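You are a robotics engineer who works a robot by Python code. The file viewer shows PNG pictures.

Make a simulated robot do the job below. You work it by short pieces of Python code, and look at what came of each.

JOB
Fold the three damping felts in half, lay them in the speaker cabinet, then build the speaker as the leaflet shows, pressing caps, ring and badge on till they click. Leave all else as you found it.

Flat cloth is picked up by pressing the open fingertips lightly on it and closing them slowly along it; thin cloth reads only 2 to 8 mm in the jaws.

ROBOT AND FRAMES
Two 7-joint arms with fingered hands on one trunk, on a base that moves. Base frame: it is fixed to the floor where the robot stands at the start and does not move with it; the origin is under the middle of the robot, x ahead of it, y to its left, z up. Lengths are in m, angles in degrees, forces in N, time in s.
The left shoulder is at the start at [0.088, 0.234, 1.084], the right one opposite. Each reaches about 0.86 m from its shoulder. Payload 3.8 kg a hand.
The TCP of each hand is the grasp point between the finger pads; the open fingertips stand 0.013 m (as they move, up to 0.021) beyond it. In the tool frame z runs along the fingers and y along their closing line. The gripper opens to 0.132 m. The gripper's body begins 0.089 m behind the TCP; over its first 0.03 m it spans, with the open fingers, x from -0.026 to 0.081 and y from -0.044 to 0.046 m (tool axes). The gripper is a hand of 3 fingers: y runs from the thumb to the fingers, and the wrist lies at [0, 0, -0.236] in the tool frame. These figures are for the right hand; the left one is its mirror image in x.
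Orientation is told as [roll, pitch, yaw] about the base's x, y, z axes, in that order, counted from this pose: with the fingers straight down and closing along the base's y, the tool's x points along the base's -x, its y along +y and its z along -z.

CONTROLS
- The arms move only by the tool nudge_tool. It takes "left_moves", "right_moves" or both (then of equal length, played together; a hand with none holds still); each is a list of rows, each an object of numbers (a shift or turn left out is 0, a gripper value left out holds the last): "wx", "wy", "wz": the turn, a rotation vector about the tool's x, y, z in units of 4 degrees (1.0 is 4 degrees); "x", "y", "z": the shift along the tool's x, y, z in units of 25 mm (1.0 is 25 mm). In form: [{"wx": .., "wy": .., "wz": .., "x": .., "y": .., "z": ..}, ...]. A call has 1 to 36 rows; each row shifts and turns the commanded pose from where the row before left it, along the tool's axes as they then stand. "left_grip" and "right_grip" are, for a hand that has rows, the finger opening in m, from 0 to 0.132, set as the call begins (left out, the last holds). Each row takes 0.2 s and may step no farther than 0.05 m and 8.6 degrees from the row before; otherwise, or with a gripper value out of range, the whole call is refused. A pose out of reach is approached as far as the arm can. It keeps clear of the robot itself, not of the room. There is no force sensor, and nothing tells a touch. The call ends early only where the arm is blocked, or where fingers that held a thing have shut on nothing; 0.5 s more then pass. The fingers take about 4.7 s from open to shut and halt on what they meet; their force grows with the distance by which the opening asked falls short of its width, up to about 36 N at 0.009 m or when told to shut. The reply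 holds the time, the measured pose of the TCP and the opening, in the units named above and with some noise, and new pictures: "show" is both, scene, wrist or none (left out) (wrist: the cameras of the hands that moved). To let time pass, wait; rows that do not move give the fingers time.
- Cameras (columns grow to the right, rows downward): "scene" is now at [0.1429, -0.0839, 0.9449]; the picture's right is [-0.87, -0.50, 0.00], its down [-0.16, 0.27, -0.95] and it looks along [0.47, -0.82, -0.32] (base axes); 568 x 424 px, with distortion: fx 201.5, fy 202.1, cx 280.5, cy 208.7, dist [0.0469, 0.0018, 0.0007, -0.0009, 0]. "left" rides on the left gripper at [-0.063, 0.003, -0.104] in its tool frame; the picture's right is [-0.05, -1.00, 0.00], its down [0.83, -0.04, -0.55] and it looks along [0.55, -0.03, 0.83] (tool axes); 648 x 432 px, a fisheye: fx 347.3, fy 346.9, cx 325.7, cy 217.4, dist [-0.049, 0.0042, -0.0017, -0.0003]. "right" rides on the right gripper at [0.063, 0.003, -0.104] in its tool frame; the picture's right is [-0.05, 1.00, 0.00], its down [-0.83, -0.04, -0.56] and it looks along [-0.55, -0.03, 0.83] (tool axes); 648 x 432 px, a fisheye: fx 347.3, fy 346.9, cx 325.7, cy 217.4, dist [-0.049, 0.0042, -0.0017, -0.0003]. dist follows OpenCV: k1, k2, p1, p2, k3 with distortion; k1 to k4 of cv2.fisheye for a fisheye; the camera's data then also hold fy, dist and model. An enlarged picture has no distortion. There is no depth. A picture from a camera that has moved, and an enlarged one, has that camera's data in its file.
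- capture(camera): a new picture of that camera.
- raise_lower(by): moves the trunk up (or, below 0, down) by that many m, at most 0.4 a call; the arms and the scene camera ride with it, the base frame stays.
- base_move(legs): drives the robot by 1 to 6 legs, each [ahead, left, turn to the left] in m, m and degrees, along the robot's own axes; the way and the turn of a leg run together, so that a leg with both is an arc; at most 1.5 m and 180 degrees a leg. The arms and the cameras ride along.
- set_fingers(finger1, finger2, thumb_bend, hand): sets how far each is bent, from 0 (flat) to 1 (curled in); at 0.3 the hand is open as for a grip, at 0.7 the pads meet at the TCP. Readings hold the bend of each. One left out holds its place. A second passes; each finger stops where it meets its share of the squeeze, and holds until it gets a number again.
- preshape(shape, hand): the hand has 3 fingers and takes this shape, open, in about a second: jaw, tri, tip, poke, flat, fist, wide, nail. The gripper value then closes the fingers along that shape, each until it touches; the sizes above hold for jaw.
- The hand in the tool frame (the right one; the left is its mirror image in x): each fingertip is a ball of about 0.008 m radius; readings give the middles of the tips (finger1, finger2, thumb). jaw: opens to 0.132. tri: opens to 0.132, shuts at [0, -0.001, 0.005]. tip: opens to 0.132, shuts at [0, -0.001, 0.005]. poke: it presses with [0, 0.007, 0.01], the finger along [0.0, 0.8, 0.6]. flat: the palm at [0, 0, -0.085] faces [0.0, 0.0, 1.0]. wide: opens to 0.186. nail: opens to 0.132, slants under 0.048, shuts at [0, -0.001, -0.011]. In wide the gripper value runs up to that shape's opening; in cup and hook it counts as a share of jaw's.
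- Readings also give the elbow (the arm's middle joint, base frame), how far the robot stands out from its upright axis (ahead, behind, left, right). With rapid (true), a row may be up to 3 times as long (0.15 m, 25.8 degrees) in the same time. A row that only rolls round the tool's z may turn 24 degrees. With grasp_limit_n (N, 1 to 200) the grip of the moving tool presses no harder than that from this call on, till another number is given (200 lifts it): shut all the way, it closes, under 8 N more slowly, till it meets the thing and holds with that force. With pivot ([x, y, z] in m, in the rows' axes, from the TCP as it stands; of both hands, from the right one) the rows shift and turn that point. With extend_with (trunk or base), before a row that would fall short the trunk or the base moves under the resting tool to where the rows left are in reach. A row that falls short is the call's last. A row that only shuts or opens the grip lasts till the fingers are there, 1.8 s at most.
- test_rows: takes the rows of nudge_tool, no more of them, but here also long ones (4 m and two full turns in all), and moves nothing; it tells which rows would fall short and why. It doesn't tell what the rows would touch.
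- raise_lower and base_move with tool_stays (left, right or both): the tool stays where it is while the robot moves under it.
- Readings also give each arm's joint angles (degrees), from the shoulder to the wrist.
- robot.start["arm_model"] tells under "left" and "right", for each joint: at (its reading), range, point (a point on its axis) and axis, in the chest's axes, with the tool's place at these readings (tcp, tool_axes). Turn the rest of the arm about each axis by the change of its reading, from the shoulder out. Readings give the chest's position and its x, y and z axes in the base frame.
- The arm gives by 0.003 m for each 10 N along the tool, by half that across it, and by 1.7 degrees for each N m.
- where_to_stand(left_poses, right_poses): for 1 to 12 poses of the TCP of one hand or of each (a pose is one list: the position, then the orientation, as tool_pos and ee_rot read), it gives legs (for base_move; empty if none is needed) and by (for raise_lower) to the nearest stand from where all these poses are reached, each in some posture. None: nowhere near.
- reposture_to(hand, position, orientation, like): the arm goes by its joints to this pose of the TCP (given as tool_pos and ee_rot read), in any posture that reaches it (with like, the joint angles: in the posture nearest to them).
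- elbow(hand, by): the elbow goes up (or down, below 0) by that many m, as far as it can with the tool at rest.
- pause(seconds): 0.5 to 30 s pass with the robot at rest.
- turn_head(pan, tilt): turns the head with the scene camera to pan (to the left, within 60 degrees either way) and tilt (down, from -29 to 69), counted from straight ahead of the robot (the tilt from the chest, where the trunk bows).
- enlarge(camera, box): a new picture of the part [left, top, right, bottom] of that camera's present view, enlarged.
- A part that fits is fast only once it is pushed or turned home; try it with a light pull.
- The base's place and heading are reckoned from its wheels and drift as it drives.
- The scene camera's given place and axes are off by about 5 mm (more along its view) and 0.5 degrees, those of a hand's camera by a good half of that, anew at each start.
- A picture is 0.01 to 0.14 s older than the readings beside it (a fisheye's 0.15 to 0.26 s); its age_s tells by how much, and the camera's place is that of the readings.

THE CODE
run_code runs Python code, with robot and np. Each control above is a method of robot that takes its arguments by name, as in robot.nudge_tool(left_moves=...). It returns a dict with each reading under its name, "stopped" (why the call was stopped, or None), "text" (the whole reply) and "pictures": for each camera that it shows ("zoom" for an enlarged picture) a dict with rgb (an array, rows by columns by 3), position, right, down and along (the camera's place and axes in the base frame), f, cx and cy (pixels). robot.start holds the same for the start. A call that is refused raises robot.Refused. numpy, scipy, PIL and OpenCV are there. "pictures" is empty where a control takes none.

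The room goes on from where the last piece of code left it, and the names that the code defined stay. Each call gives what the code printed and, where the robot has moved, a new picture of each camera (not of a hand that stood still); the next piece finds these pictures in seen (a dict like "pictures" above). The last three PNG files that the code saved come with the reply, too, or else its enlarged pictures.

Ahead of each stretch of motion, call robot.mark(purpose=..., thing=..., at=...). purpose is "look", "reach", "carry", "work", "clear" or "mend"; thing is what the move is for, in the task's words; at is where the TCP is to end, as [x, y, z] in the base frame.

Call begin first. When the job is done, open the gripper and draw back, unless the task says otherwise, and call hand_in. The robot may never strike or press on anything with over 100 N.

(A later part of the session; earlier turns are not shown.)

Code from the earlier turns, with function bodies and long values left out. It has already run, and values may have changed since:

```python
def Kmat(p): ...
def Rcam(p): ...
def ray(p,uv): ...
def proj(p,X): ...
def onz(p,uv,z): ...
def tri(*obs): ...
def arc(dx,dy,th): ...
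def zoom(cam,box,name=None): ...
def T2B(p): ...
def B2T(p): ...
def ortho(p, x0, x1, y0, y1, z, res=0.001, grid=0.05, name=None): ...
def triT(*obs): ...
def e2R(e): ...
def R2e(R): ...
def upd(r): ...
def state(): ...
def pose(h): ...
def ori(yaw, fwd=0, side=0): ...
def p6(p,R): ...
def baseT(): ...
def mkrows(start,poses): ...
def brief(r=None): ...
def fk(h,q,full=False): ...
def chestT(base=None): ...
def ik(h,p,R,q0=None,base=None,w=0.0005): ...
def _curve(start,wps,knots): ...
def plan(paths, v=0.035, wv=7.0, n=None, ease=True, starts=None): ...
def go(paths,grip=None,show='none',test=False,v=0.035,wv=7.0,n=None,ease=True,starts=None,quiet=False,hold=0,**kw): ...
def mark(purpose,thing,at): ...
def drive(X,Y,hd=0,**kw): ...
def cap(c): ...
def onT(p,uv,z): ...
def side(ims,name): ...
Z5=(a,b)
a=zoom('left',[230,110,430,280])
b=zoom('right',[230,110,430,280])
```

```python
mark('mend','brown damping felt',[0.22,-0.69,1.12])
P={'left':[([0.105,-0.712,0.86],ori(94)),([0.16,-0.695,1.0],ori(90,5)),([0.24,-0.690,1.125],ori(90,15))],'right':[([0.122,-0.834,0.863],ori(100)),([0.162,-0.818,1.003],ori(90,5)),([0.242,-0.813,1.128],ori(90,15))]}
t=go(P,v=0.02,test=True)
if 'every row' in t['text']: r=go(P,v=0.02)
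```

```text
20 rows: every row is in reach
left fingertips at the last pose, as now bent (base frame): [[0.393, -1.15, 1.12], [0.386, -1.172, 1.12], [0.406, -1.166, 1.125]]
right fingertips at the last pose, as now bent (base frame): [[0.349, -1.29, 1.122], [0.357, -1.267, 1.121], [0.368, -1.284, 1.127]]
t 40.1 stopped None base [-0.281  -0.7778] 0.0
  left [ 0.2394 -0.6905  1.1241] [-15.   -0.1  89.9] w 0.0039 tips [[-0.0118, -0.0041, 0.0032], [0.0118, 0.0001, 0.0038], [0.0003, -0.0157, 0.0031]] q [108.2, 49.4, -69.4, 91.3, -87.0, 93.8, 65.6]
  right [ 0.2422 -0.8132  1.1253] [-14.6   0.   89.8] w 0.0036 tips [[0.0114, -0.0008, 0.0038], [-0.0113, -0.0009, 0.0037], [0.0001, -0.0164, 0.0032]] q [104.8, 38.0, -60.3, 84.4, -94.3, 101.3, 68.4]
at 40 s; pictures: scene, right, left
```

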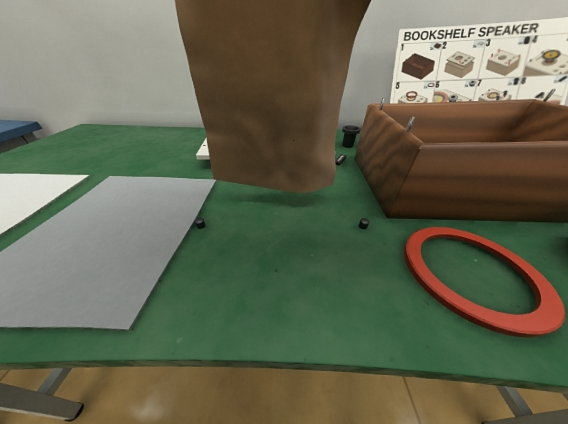

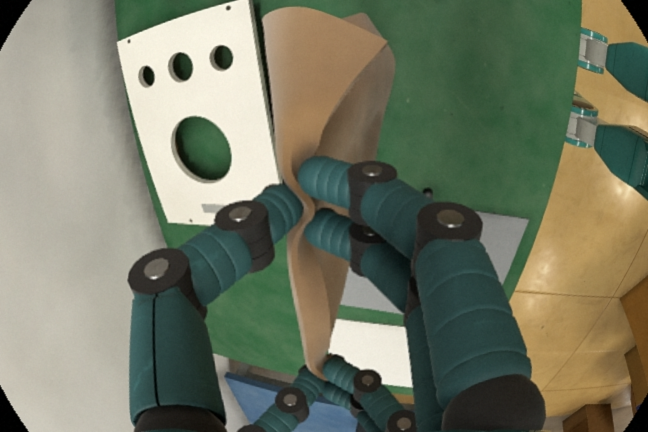

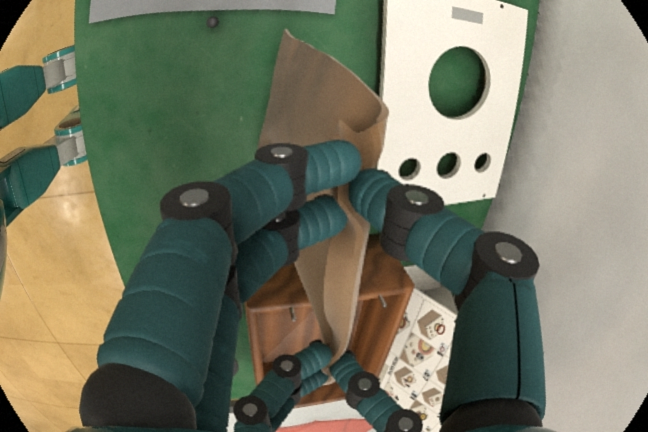

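```python
S6=dict(seen)
a=zoom('scene',[150,0,400,220]); b=zoom('right',[230,0,430,200]);c=zoom('left',[240,10,420,190]);Z6=(a,b,c)
side([a['rgb'],b['rgb'],c['rgb']],'a.png')
print(triT((S6['scene'],(215,180)),(S6['left'],(285,30))))
```

```text
(array([ 0.2695, -0.645 ,  0.8219]), [0.0001, 0.0001])
at 44 s; pictures: a.png
```

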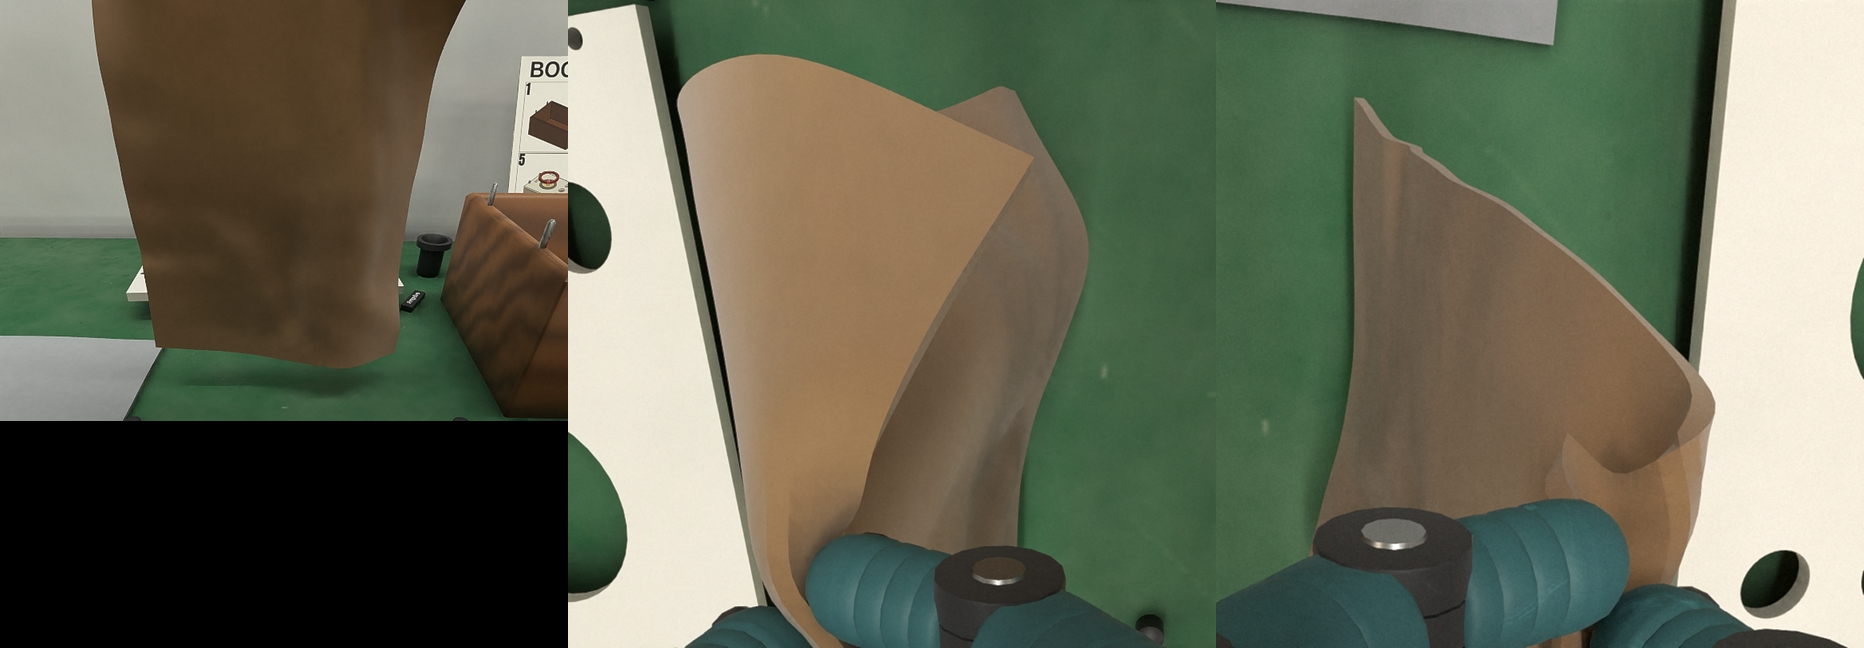

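```python
mark('work','brown damping felt',[0.075,-0.69,0.95])
def two(pts,yl,yr,dxr=0.002,dzr=0.003,yaw=90):
    return {'left':[([x,yl,z],ori(yaw,t)) for x,z,t in pts],'right':[([x+dxr,yr,z+dzr],ori(yaw,t)) for x,z,t in pts]}
P=two([(0.235,1.095,14),(0.16,1.035,8),(0.075,0.955,0)],-0.690,-0.813)
t=go(P,v=0.015,test=True)
if 'every row' in t['text']: r=go(P,v=0.015)
```

```text
18 rows: every row is in reach
left fingertips at the last pose, as now bent (base frame): [[0.239, -1.096, 0.952], [0.229, -1.118, 0.951], [0.248, -1.112, 0.952]]
right fingertips at the last pose, as now bent (base frame): [[0.192, -1.236, 0.954], [0.199, -1.213, 0.954], [0.211, -1.23, 0.955]]
t 48.0 stopped None base [-0.2811 -0.7778] 0.0
  left [ 0.0742 -0.6899  0.9543] [ 0.   0.  90.2] w 0.0042 tips [[-0.0118, -0.0041, 0.0032], [0.0118, 0.0001, 0.0038], [0.0003, -0.0157, 0.0031]] q [93.0, 52.3, -76.3, 121.7, -87.7, 84.4, 88.8]
  right [ 0.0762 -0.8136  0.9577] [ 0.1  0.3 89.9] w 0.0036 tips [[0.0114, -0.0008, 0.0038], [-0.0113, -0.0009, 0.0037], [0.0001, -0.0164, 0.0032]] q [86.5, 39.2, -65.5, 115.2, -92.6, 95.9, 93.1]
at 48 s; pictures: scene, right, left
```

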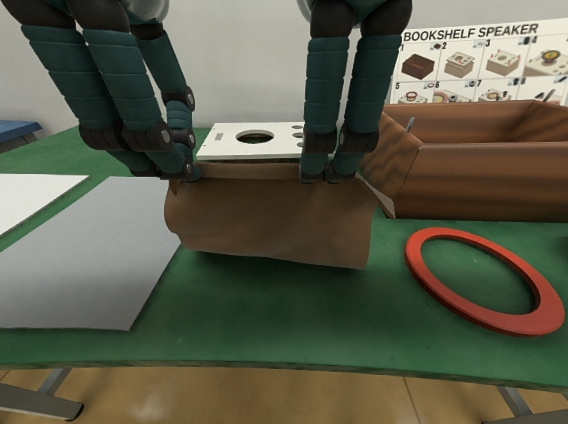

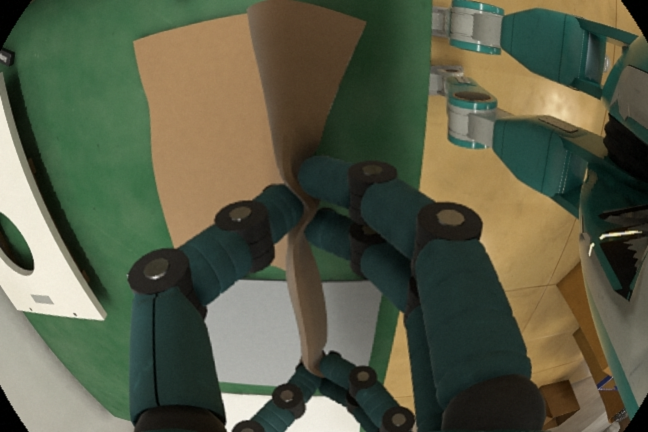

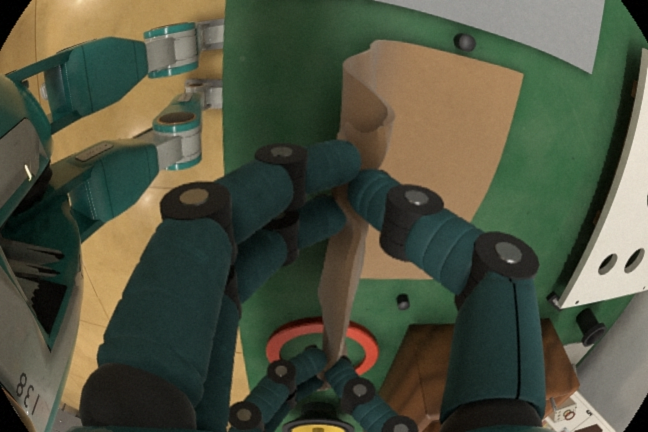

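```python
def orthos(x0,x1,y0,y1,z,res=0.0008,grid=0.05,name='a.png',cams=('left','right'),src=None):
    ps=[(src or {}).get(c) or cap(c) for c in cams]
    side([ortho(p,x0,x1,y0,y1,z,res=res,grid=grid) for p in ps],name); return ps
le,ri=orthos(-0.03,0.38,-0.98,-0.58,0.781)
print(onT(le,(523,74),0.781),onT(ri,(134,41),0.781))
```

```text
[ 0.2481 -0.6482  0.781 ] [ 0.2412 -0.8853  0.781 ]
at 49 s; pictures: a.png
```

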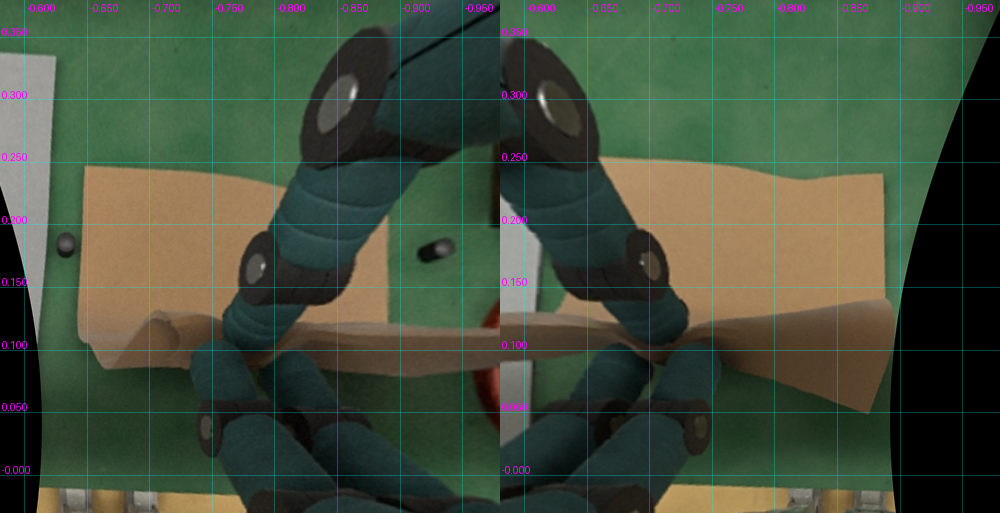

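```python
mark('work','brown damping felt',[0.204,-0.682,0.806])
P={'left':[([0.10,-0.686,0.925],ori(90,-2)),([0.16,-0.683,0.87],ori(89,-7)),([0.207,-0.682,0.808],ori(89,-12))],
   'right':[([0.10,-0.809,0.928],ori(90,-2)),([0.159,-0.806,0.873],ori(89,-7)),([0.205,-0.805,0.811],ori(89,-12))]}
t=go(P,v=0.015,test=True)
if 'every row' in t['text']: r=go(P,v=0.015)
le,ri=orthos(-0.03,0.38,-0.98,-0.58,0.783)
```

```text
15 rows: every row is in reach
left fingertips at the last pose, as now bent (base frame): [[0.366, -1.133, 0.805], [0.355, -1.154, 0.805], [0.374, -1.148, 0.802]]
right fingertips at the last pose, as now bent (base frame): [[0.315, -1.269, 0.807], [0.323, -1.247, 0.807], [0.334, -1.263, 0.805]]
t 52.8 stopped None base [-0.2811 -0.7778] 0.0
  left [ 0.2065 -0.6829  0.8083] [11.9  0.3 88.8] w 0.0027 tips [[-0.0118, -0.0041, 0.0032], [0.0124, 0.0015, 0.005], [0.0002, -0.0156, 0.003]] q [82.1, 33.1, -81.4, 69.1, -86.2, 81.7, 49.8]
  right [ 0.2055 -0.8049  0.8113] [11.9  0.  89.1] w 0.0036 tips [[0.0114, -0.0008, 0.0038], [-0.0113, -0.0009, 0.0037], [0.0002, -0.0163, 0.0033]] q [80.2, 21.8, -72.0, 61.1, -94.2, 87.8, 54.9]
at 53 s; pictures: scene, right, left, a.png
```

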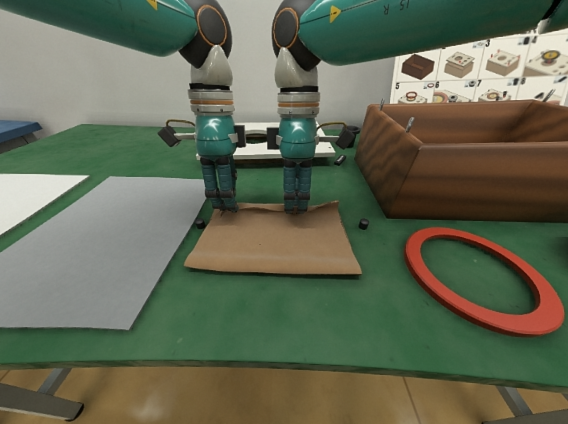

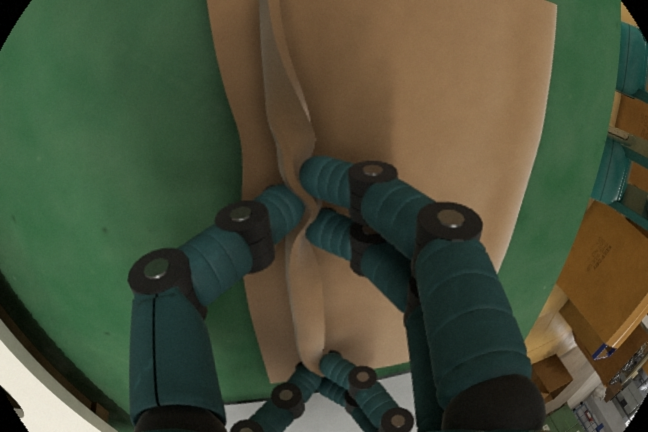

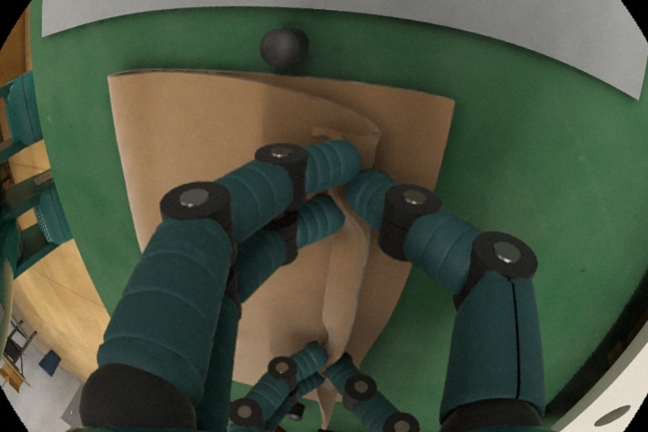

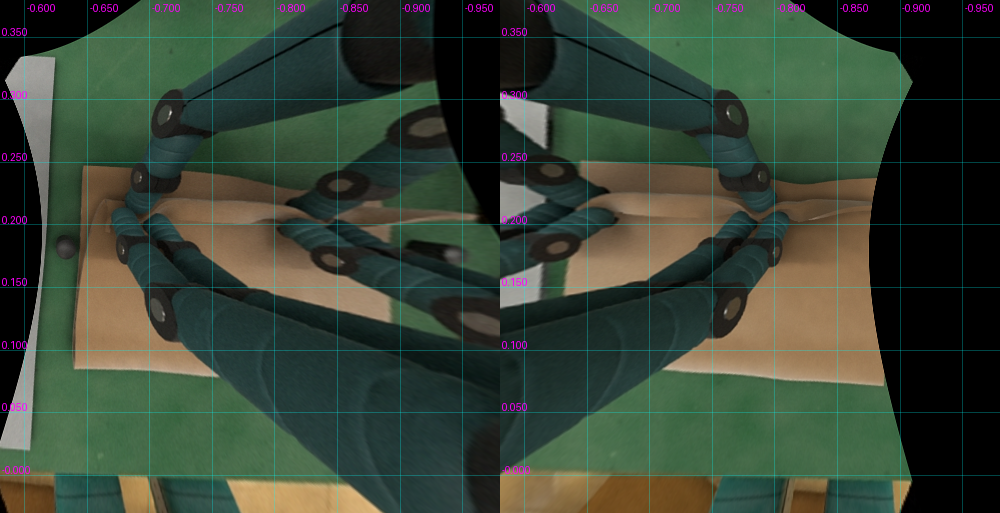

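```python
mark('clear','brown damping felt',[0.24,-0.682,0.85])
P={'left':[([0.215,-0.681,0.805],ori(89,-10))],'right':[([0.212,-0.804,0.808],ori(89,-10))]}
r=go(P,v=0.006,quiet=True)
P={'left':[([0.235,-0.681,0.803],ori(89,-6)),([0.255,-0.681,0.806],ori(89,-3))],'right':[([0.232,-0.804,0.806],ori(89,-6)),([0.252,-0.804,0.809],ori(89,-3))]}
r=go(P,n=7,grip=0.036,quiet=True)
P={'left':[([0.25,-0.683,0.85],ori(89,0)),([0.17,-0.70,0.875],ori(89,0))],'right':[([0.247,-0.806,0.853],ori(89,0)),([0.167,-0.823,0.878],ori(89,0))]}
r=go(P,v=0.025)
le,ri=orthos(-0.03,0.38,-0.98,-0.58,0.784)
```

```text
t 57.3 stopped None base [-0.281  -0.7778] 0.0
  left [ 0.17   -0.6996  0.875 ] [-0.1  0.  89.3] w 0.0369 tips [[-0.0119, 0.0258, 0.0049], [0.0119, 0.026, 0.0045], [0.0003, -0.0268, 0.0046]] q [87.2, 43.1, -80.8, 97.6, -94.5, 79.2, 71.9]
  right [ 0.1672 -0.8229  0.8782] [ 0.  -0.3 89. ] w 0.0363 tips [[0.0117, 0.0264, 0.0046], [-0.0116, 0.0257, 0.0043], [0.0003, -0.0267, 0.0043]] q [82.0, 36.4, -71.6, 94.9, -100.0, 87.1, 75.6]
at 57 s; pictures: scene, right, left, a.png
```

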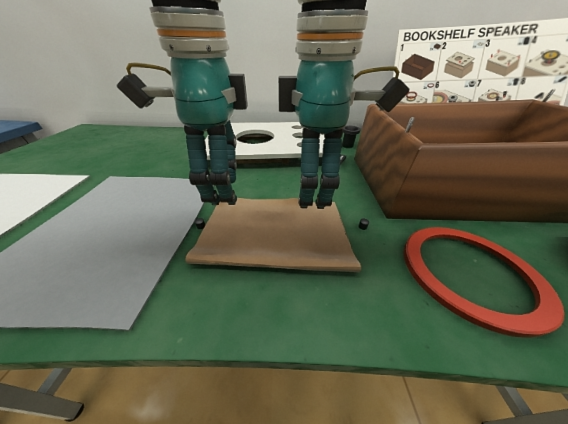

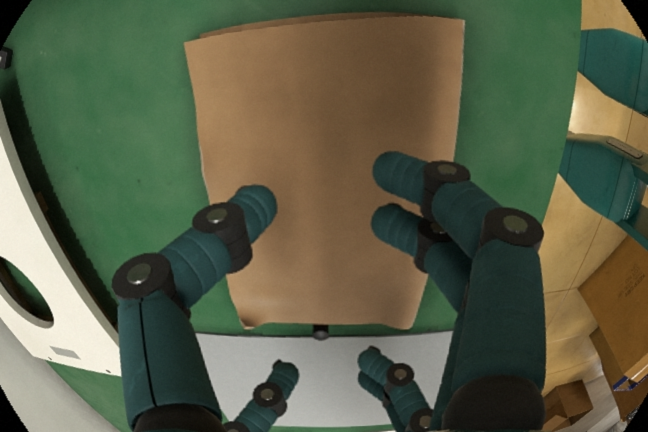

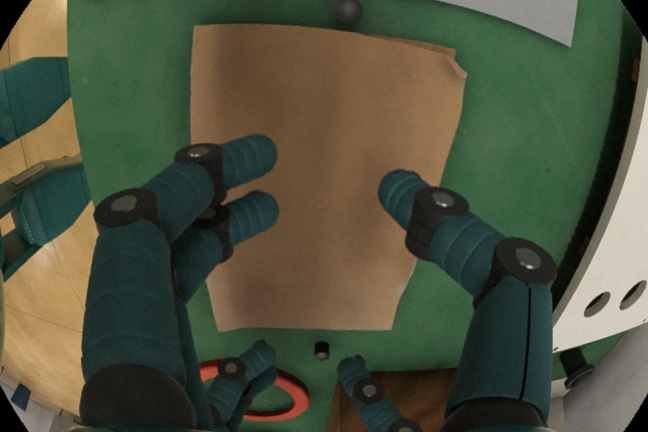

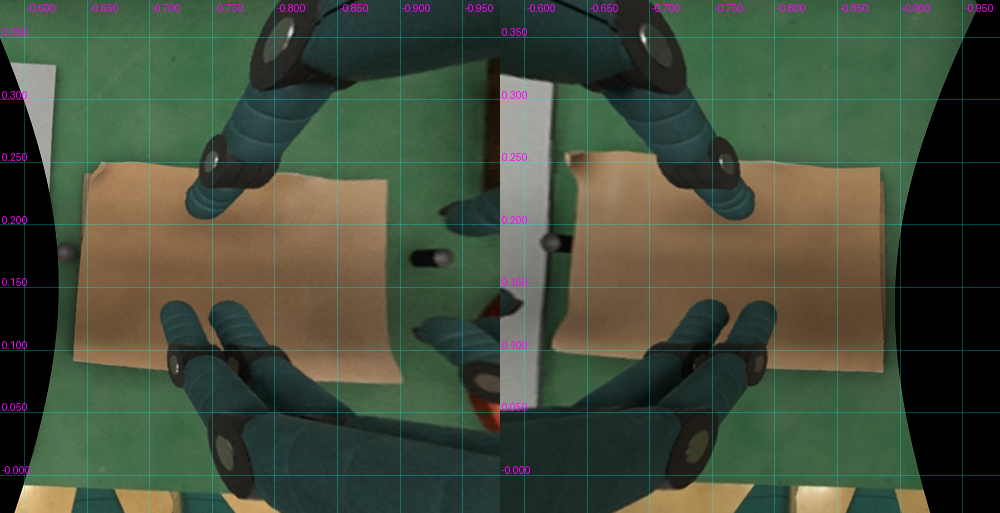

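```python
mark('reach','brown damping felt',[0.10,-0.703,0.794])
r=go({'left':[([0.104,-0.703,0.83],ori(88,3)),([0.100,-0.703,0.7935],ori(88,4))],'right':[([0.100,-0.827,0.833],ori(88,3)),([0.096,-0.827,0.7965],ori(88,4))]},v=0.018,grip=0.031)
r=upd(robot.nudge_tool(left_moves=[dict(z=0)],right_moves=[dict(z=0)],left_grip=0.0,right_grip=0.0,grasp_limit_n=7));brief()
a=zoom('left',[230,110,430,280]);b=zoom('right',[230,110,430,280]);side([a['rgb'],b['rgb']],'a.png')
```

```text
t 59.6 stopped None base [-0.281  -0.7778] 0.0
  left [ 0.0999 -0.7039  0.7951] [-4.3 -0.1 87.9] w 0.0306 tips [[-0.0121, 0.0231, 0.005], [0.0116, 0.023, 0.0047], [0.0, -0.0239, 0.0042]] q [79.9, 42.0, -88.3, 110.9, -111.8, 73.0, 87.3]
  right [ 0.0961 -0.8272  0.7981] [-4.1  0.1 87.8] w 0.0318 tips [[0.0118, 0.0233, 0.0046], [-0.0125, 0.0243, 0.0054], [-0.0004, -0.0232, 0.0039]] q [73.2, 36.4, -78.8, 108.8, -115.4, 82.7, 90.9]
t 61.8 stopped None base [-0.2811 -0.7778] 0.0
  left [ 0.0999 -0.7045  0.7953] [-4.4  0.1 87.8] w 0.0048 tips [[-0.0122, 0.001, 0.004], [0.012, -0.0002, 0.004], [-0.0008, -0.0193, 0.0036]] q [79.9, 42.0, -88.3, 111.0, -111.9, 73.0, 87.3]
  right [ 0.0959 -0.8267  0.7986] [-4.2  0.  87.9] w 0.0051 tips [[0.0116, 0.0014, 0.004], [-0.0113, 0.0015, 0.0055], [-0.0005, -0.0192, 0.0035]] q [73.3, 36.5, -78.8, 109.0, -115.5, 82.7, 91.0]
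at 62 s; pictures: scene, right, left, a.png
```

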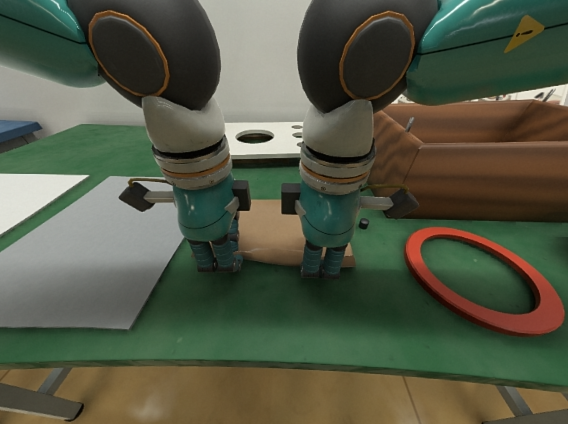

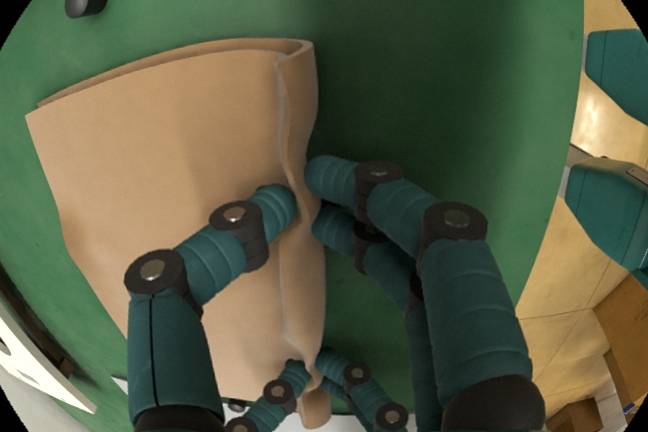

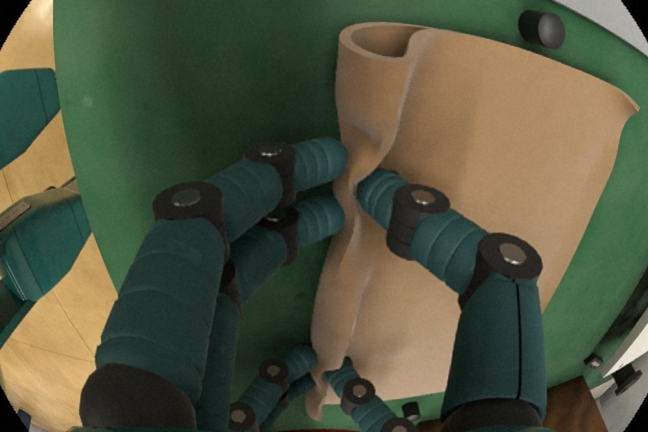

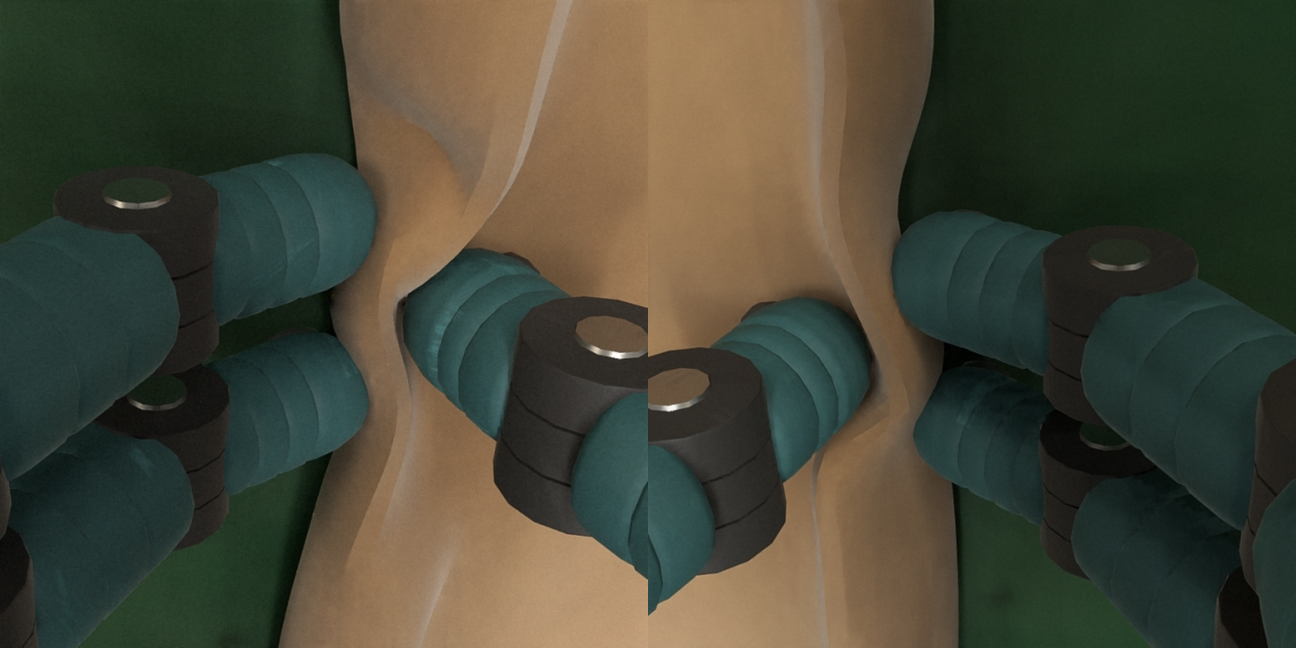

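```python
mark('carry','brown damping felt',[0.30,-1.095,0.81])
P={'left':[([0.13,-0.704,0.88],ori(89,6)),([0.19,-0.704,1.0],ori(90,10)),([0.25,-0.704,1.11],ori(90,15))],'right':[([0.128,-0.827,0.883],ori(89,6)),([0.19,-0.827,1.003],ori(90,10)),([0.25,-0.827,1.113],ori(90,15))]}
r=go(P,v=0.025)
if not r['stopped'] and r['left_gripper_width']>0.001 and r['right_gripper_width']>0.001:
    r=drive(-0.255,-1.17)
```

```text
t 65.4 stopped None base [-0.281  -0.7778] 0.0
  left [ 0.2525 -0.7048  1.1071] [-14.4  -0.1  89.8] w 0.0039 tips [[-0.0118, 0.0001, 0.0046], [0.0125, -0.0011, 0.0032], [-0.0002, -0.0182, 0.0034]] q [108.5, 46.4, -72.2, 87.6, -87.4, 91.4, 64.6]
  right [ 0.2528 -0.8276  1.1107] [-14.6   0.1  90.1] w 0.0048 tips [[0.0122, -0.0001, 0.0044], [-0.0121, 0.0014, 0.0046], [-0.0005, -0.0192, 0.0035]] q [103.2, 39.7, -61.3, 84.6, -95.0, 99.5, 66.3]
t 69.8 stopped None base [-0.2511 -1.173 ] -0.09999999999999787
  left [ 0.2816 -1.0994  1.1066] [-14.5  -0.1  89.7] w 0.0039 tips [[-0.0118, 0.0001, 0.0046], [0.0125, -0.0011, 0.0032], [-0.0002, -0.0182, 0.0034]] q [108.5, 46.4, -72.2, 87.8, -87.5, 91.3, 64.8]
  right [ 0.2814 -1.2223  1.1101] [-14.6   0.1  90. ] w 0.0048 tips [[0.0122, -0.0001, 0.0044], [-0.0121, 0.0014, 0.0046], [-0.0005, -0.0192, 0.0035]] q [103.2, 39.7, -61.3, 84.8, -95.1, 99.4, 66.4]
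at 70 s; pictures: scene, right, left
```

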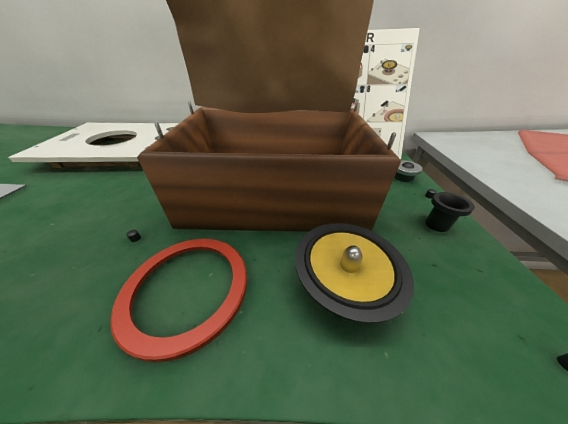

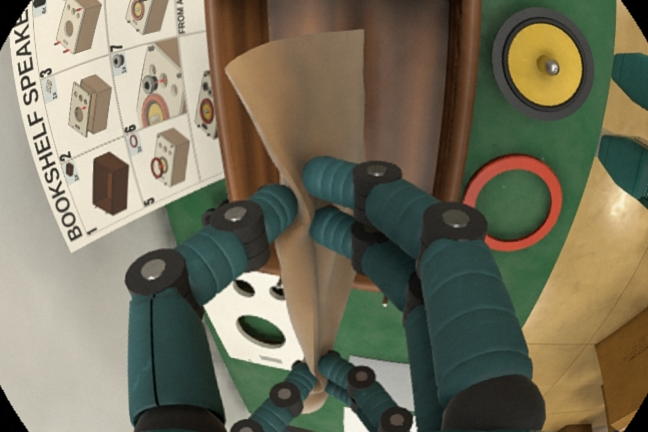

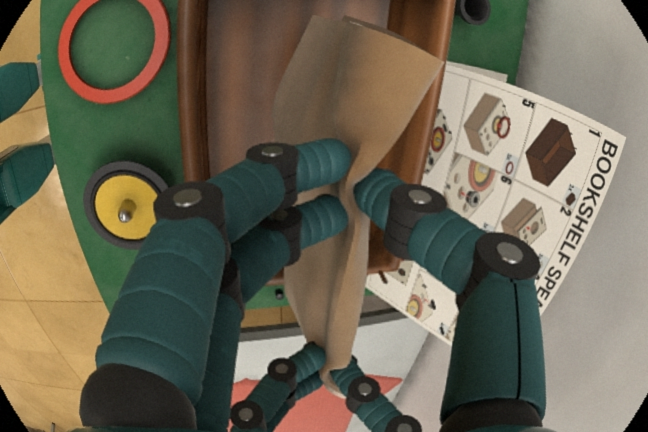

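```python
S7=dict(seen)
ps=orthos(0.1,0.55,-1.40,-0.92,0.92,res=0.0008,cams=('scene','left','right'))
a=zoom('scene',[130,0,420,215],'b.png');Z7=a
```

```text
at 72 s; pictures: a.png, b.png
```

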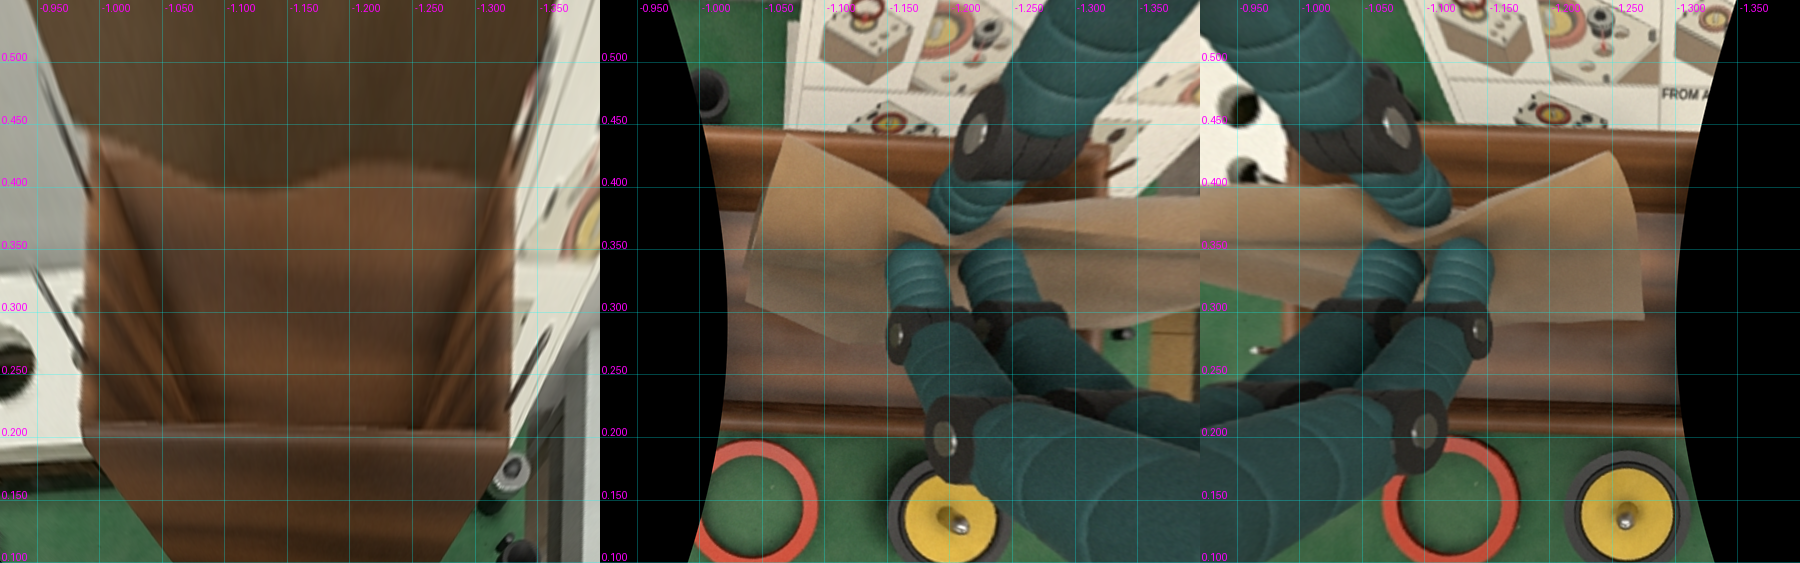

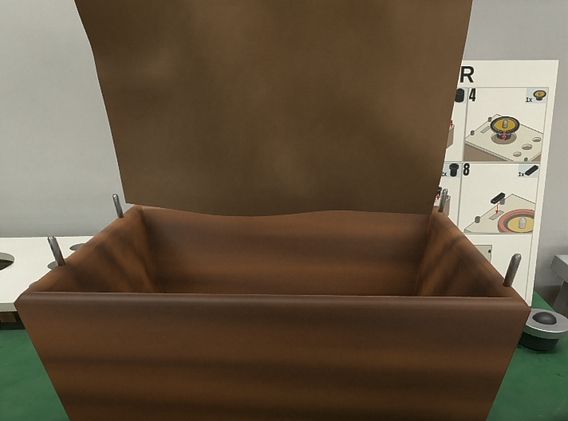

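```python
P=two([(0.365,1.04,16),(0.392,0.955,16),(0.375,0.915,13),(0.33,0.865,7),(0.288,0.822,0)],-1.097,-1.219,dxr=0.0)
t=go(P,v=0.018,test=True)
if 'every row' in t['text']: r=go(P,v=0.018)
le,ri=orthos(0.15,0.5,-1.36,-0.95,0.796)
```

```text
22 rows: every row is in reach
left fingertips at the last pose, as now bent (base frame): [[0.305, -1.549, 0.818], [0.298, -1.572, 0.818], [0.318, -1.566, 0.818]]
right fingertips at the last pose, as now bent (base frame): [[0.257, -1.687, 0.821], [0.264, -1.664, 0.82], [0.279, -1.682, 0.821]]
t 76.6 stopped None base [-0.2511 -1.1731] -0.09999999999999787
  left [ 0.2867 -1.0973  0.8222] [ 0.1  0.  90. ] w 0.0024 tips [[-0.0118, 0.0001, 0.0046], [0.0125, -0.0011, 0.0032], [-0.0002, -0.0182, 0.0034]] q [85.0, 31.5, -81.3, 68.3, -94.2, 76.1, 54.2]
  right [ 0.288  -1.2186  0.8248] [ 0.2 -0.1 90. ] w 0.0048 tips [[0.0126, 0.0015, 0.0046], [-0.0123, 0.0018, 0.0062], [0.0001, -0.0178, 0.0036]] q [81.7, 25.7, -72.2, 64.2, -101.6, 82.0, 54.6]
at 77 s; pictures: scene, right, left, a.png
```

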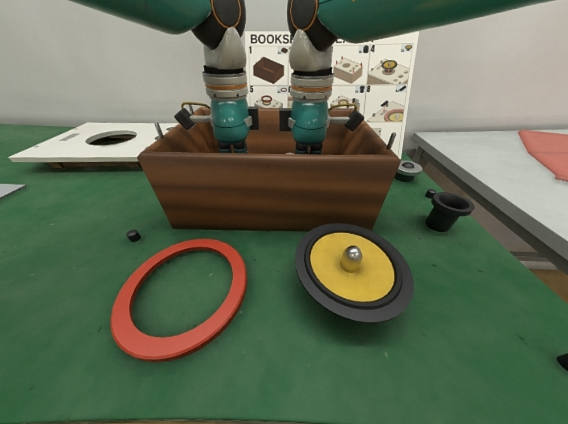

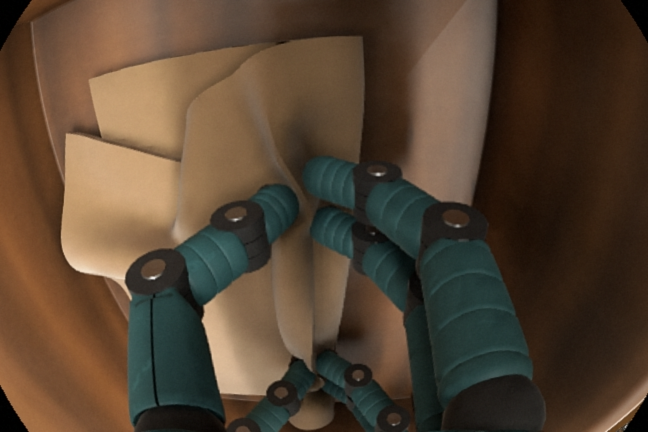

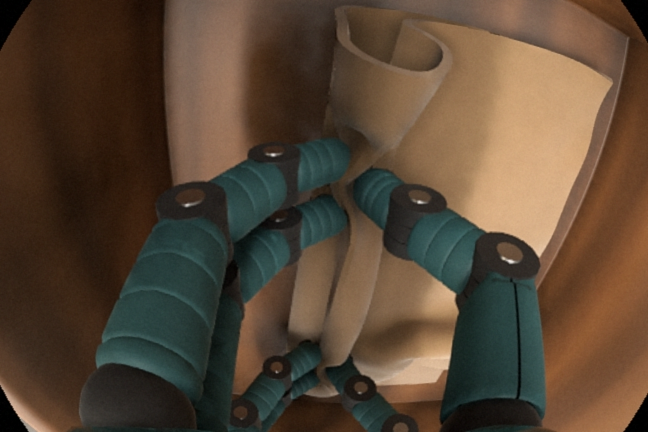

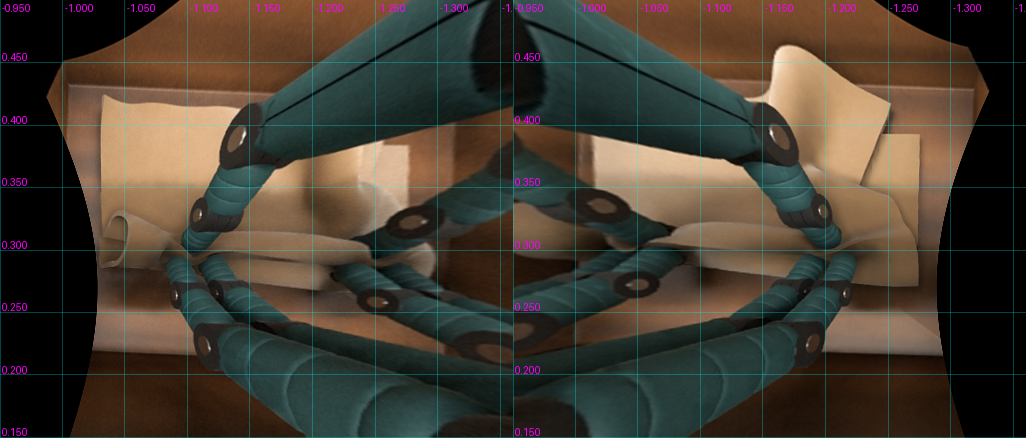

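```python
a=zoom('right',[20,20,380,400]);b=zoom('left',[270,250,500,432]);side([a['rgb'],b['rgb']],'a.png')
```

```text
at 77 s; pictures: a.png
```

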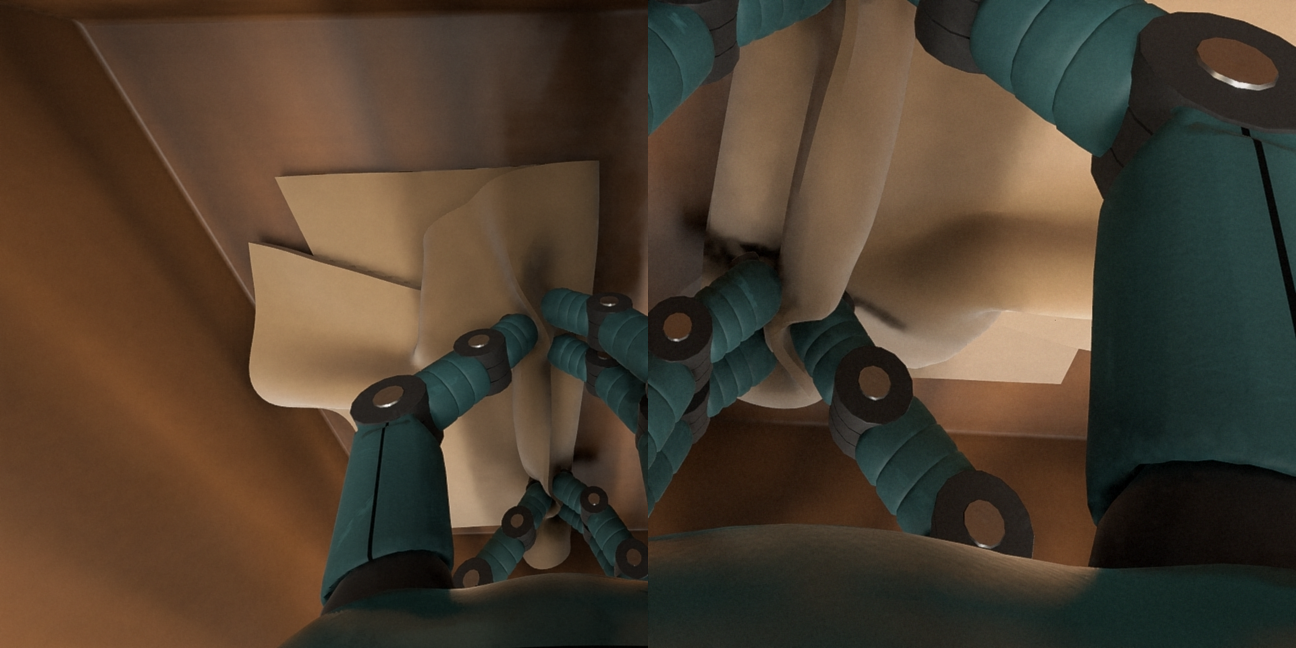

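```python
mark('work','brown damping felt',[0.255,-1.097,0.825])
P=two([(0.272,0.845,-10),(0.254,0.845,-19),(0.256,0.826,-19)],-1.097,-1.220,dxr=0.0)
t=go(P,v=0.008,wv=3,test=True)
if 'every row' in t['text']: r=go(P,v=0.008,wv=3)
le,ri=orthos(0.15,0.5,-1.36,-0.95,0.796)
```

```text
11 rows: every row is in reach
left fingertips at the last pose, as now bent (base frame): [[0.275, -1.538, 0.822], [0.268, -1.561, 0.822], [0.287, -1.555, 0.816]]
right fingertips at the last pose, as now bent (base frame): [[0.225, -1.677, 0.826], [0.232, -1.654, 0.824], [0.246, -1.672, 0.82]]
t 79.3 stopped None base [-0.2511 -1.1731] -0.09999999999999787
  left [ 0.2564 -1.0965  0.8264] [18.8 -0.2 89.9] w 0.0009 tips [[-0.0117, 0.0012, 0.0046], [0.0122, 0.0002, 0.0048], [-0.0003, -0.0168, 0.0037]] q [85.3, 23.0, -79.0, 47.8, -81.3, 91.0, 40.4]
  right [ 0.2556 -1.219   0.8294] [18.8 -0.1 90.1] w 0.0048 tips [[0.0126, 0.0015, 0.0046], [-0.0123, 0.0018, 0.0062], [0.0001, -0.0178, 0.0036]] q [83.6, 17.5, -70.0, 43.5, -89.5, 94.8, 41.4]
at 79 s; pictures: scene, right, left, a.png
```

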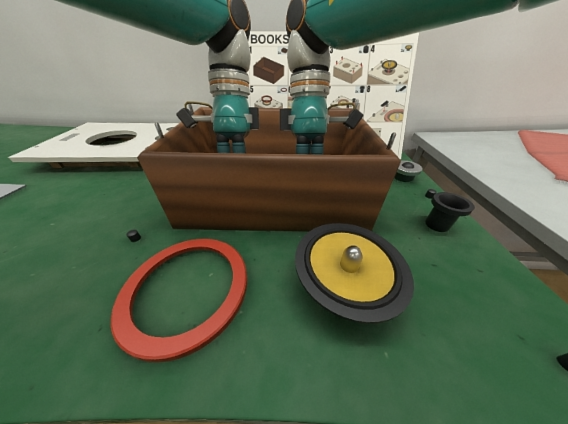

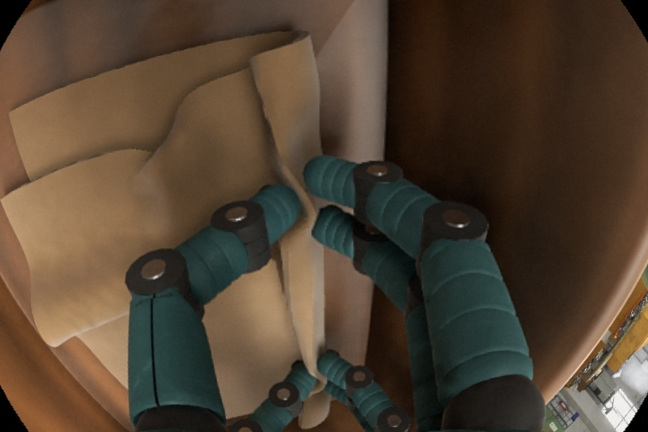

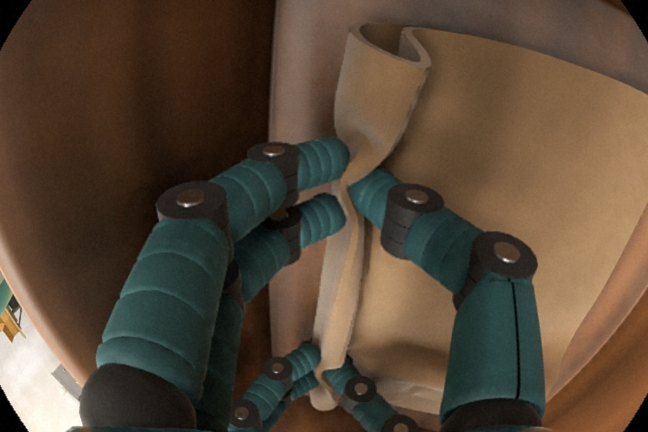

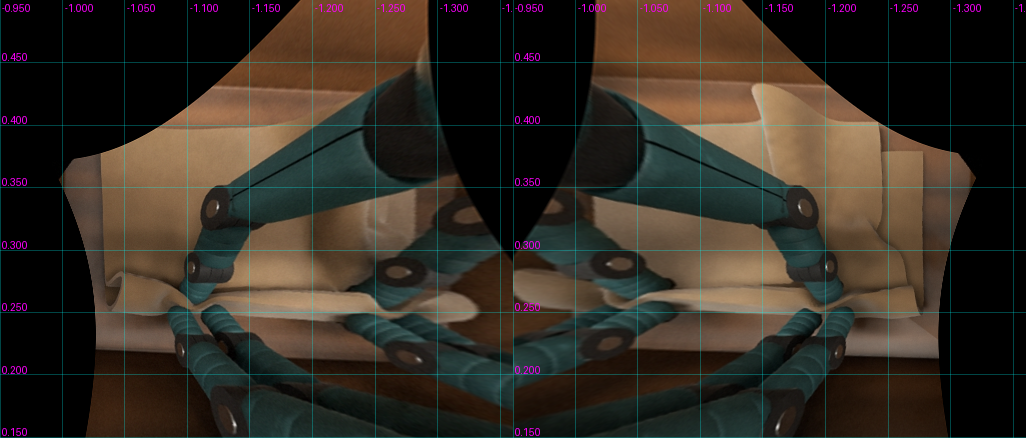

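```python
mark('mend','brown damping felt',[0.165,-1.097,1.02])
def two2(pts,yl,yr,dzr=0.003):
    return {'left':[([x,yl,z],ori(90+w,t)) for x,z,t,w in pts],'right':[([x,yr,z+dzr],ori(90-w,t)) for x,z,t,w in pts]}
P=two2([(0.28,0.89,-10,0),(0.275,1.0,0,4),(0.23,1.09,0,8),(0.165,1.085,0,10),(0.155,1.03,0,10)],-1.097,-1.220)
t=go(P,v=0.02,test=True)
if 'every row' in t['text']: r=go(P,v=0.02)
```

```text
22 rows: every row is in reach
left fingertips at the last pose, as now bent (base frame): [[0.177, -1.505, 1.024], [0.175, -1.529, 1.025], [0.193, -1.519, 1.025]]
right fingertips at the last pose, as now bent (base frame): [[0.129, -1.644, 1.029], [0.14, -1.623, 1.026], [0.151, -1.642, 1.03]]
t 84.2 stopped None base [-0.2511 -1.1731] -0.09999999999999787
  left [ 0.1552 -1.0967  1.031 ] [ 0.   0.3 99.8] w 0.0018 tips [[-0.0118, -0.0001, 0.004], [0.0122, 0.0002, 0.0048], [-0.0003, -0.0168, 0.0037]] q [100.6, 50.6, -71.8, 108.3, -78.7, 90.8, 89.2]
  right [ 0.1548 -1.2194  1.0335] [-0.4  0.  80.2] w 0.0048 tips [[0.0126, 0.0015, 0.0046], [-0.012, -0.0005, 0.005], [-0.0004, -0.0175, 0.0037]] q [99.1, 44.3, -67.8, 105.2, -81.2, 94.7, 92.6]
at 84 s; pictures: scene, right, left
```

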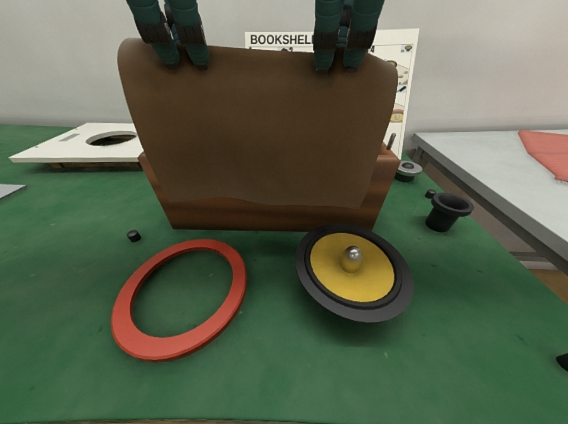

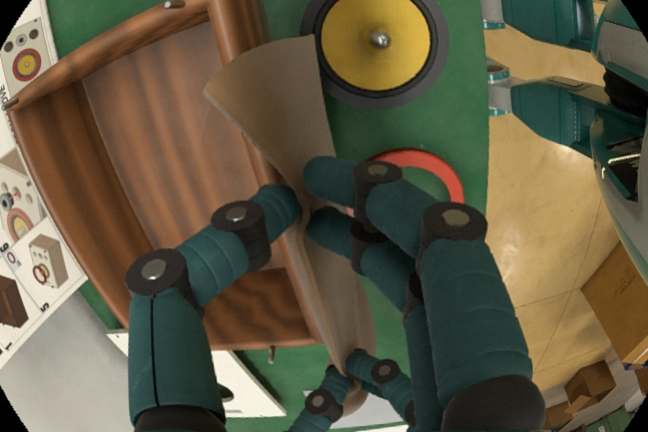

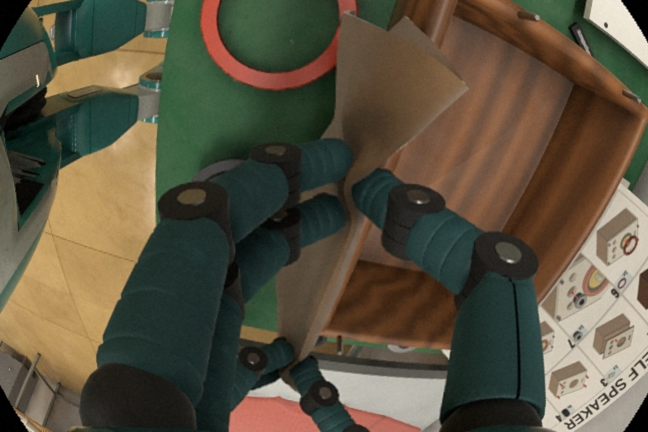

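```python
mark('carry','brown damping felt',[0.366,-1.097,0.824])
P=two2([(0.195,0.995,5,10),(0.26,0.955,12,10),(0.31,0.902,15,8),(0.342,0.858,14,5),(0.366,0.824,12,2)],-1.097,-1.220)
t=go(P,v=0.014,test=True)
if 'every row' in t['text']: r=go(P,v=0.014)
le,ri=orthos(0.15,0.5,-1.36,-0.95,0.796)
```

```text
23 rows: every row is in reach
left fingertips at the last pose, as now bent (base frame): [[0.38, -1.573, 0.818], [0.373, -1.596, 0.817], [0.392, -1.59, 0.822]]
right fingertips at the last pose, as now bent (base frame): [[0.329, -1.715, 0.821], [0.338, -1.693, 0.82], [0.35, -1.711, 0.825]]
t 89.9 stopped None base [-0.2511 -1.1731] -0.09999999999999787
  left [ 0.366  -1.0966  0.8237] [-12.    0.2  92.3] w 0.0018 tips [[-0.0118, -0.0001, 0.004], [0.0118, -0.001, 0.005], [0.0002, -0.0186, 0.0039]] q [86.0, 26.6, -81.9, 56.0, -101.6, 67.6, 52.1]
  right [ 0.3645 -1.2204  0.8267] [-11.9  -0.6  87.6] w 0.0048 tips [[0.0113, 0.0, 0.0044], [-0.0117, -0.0011, 0.0054], [-0.0001, -0.019, 0.005]] q [86.0, 22.3, -79.0, 52.6, -103.8, 69.6, 52.9]
at 90 s; pictures: scene, right, left, a.png
```

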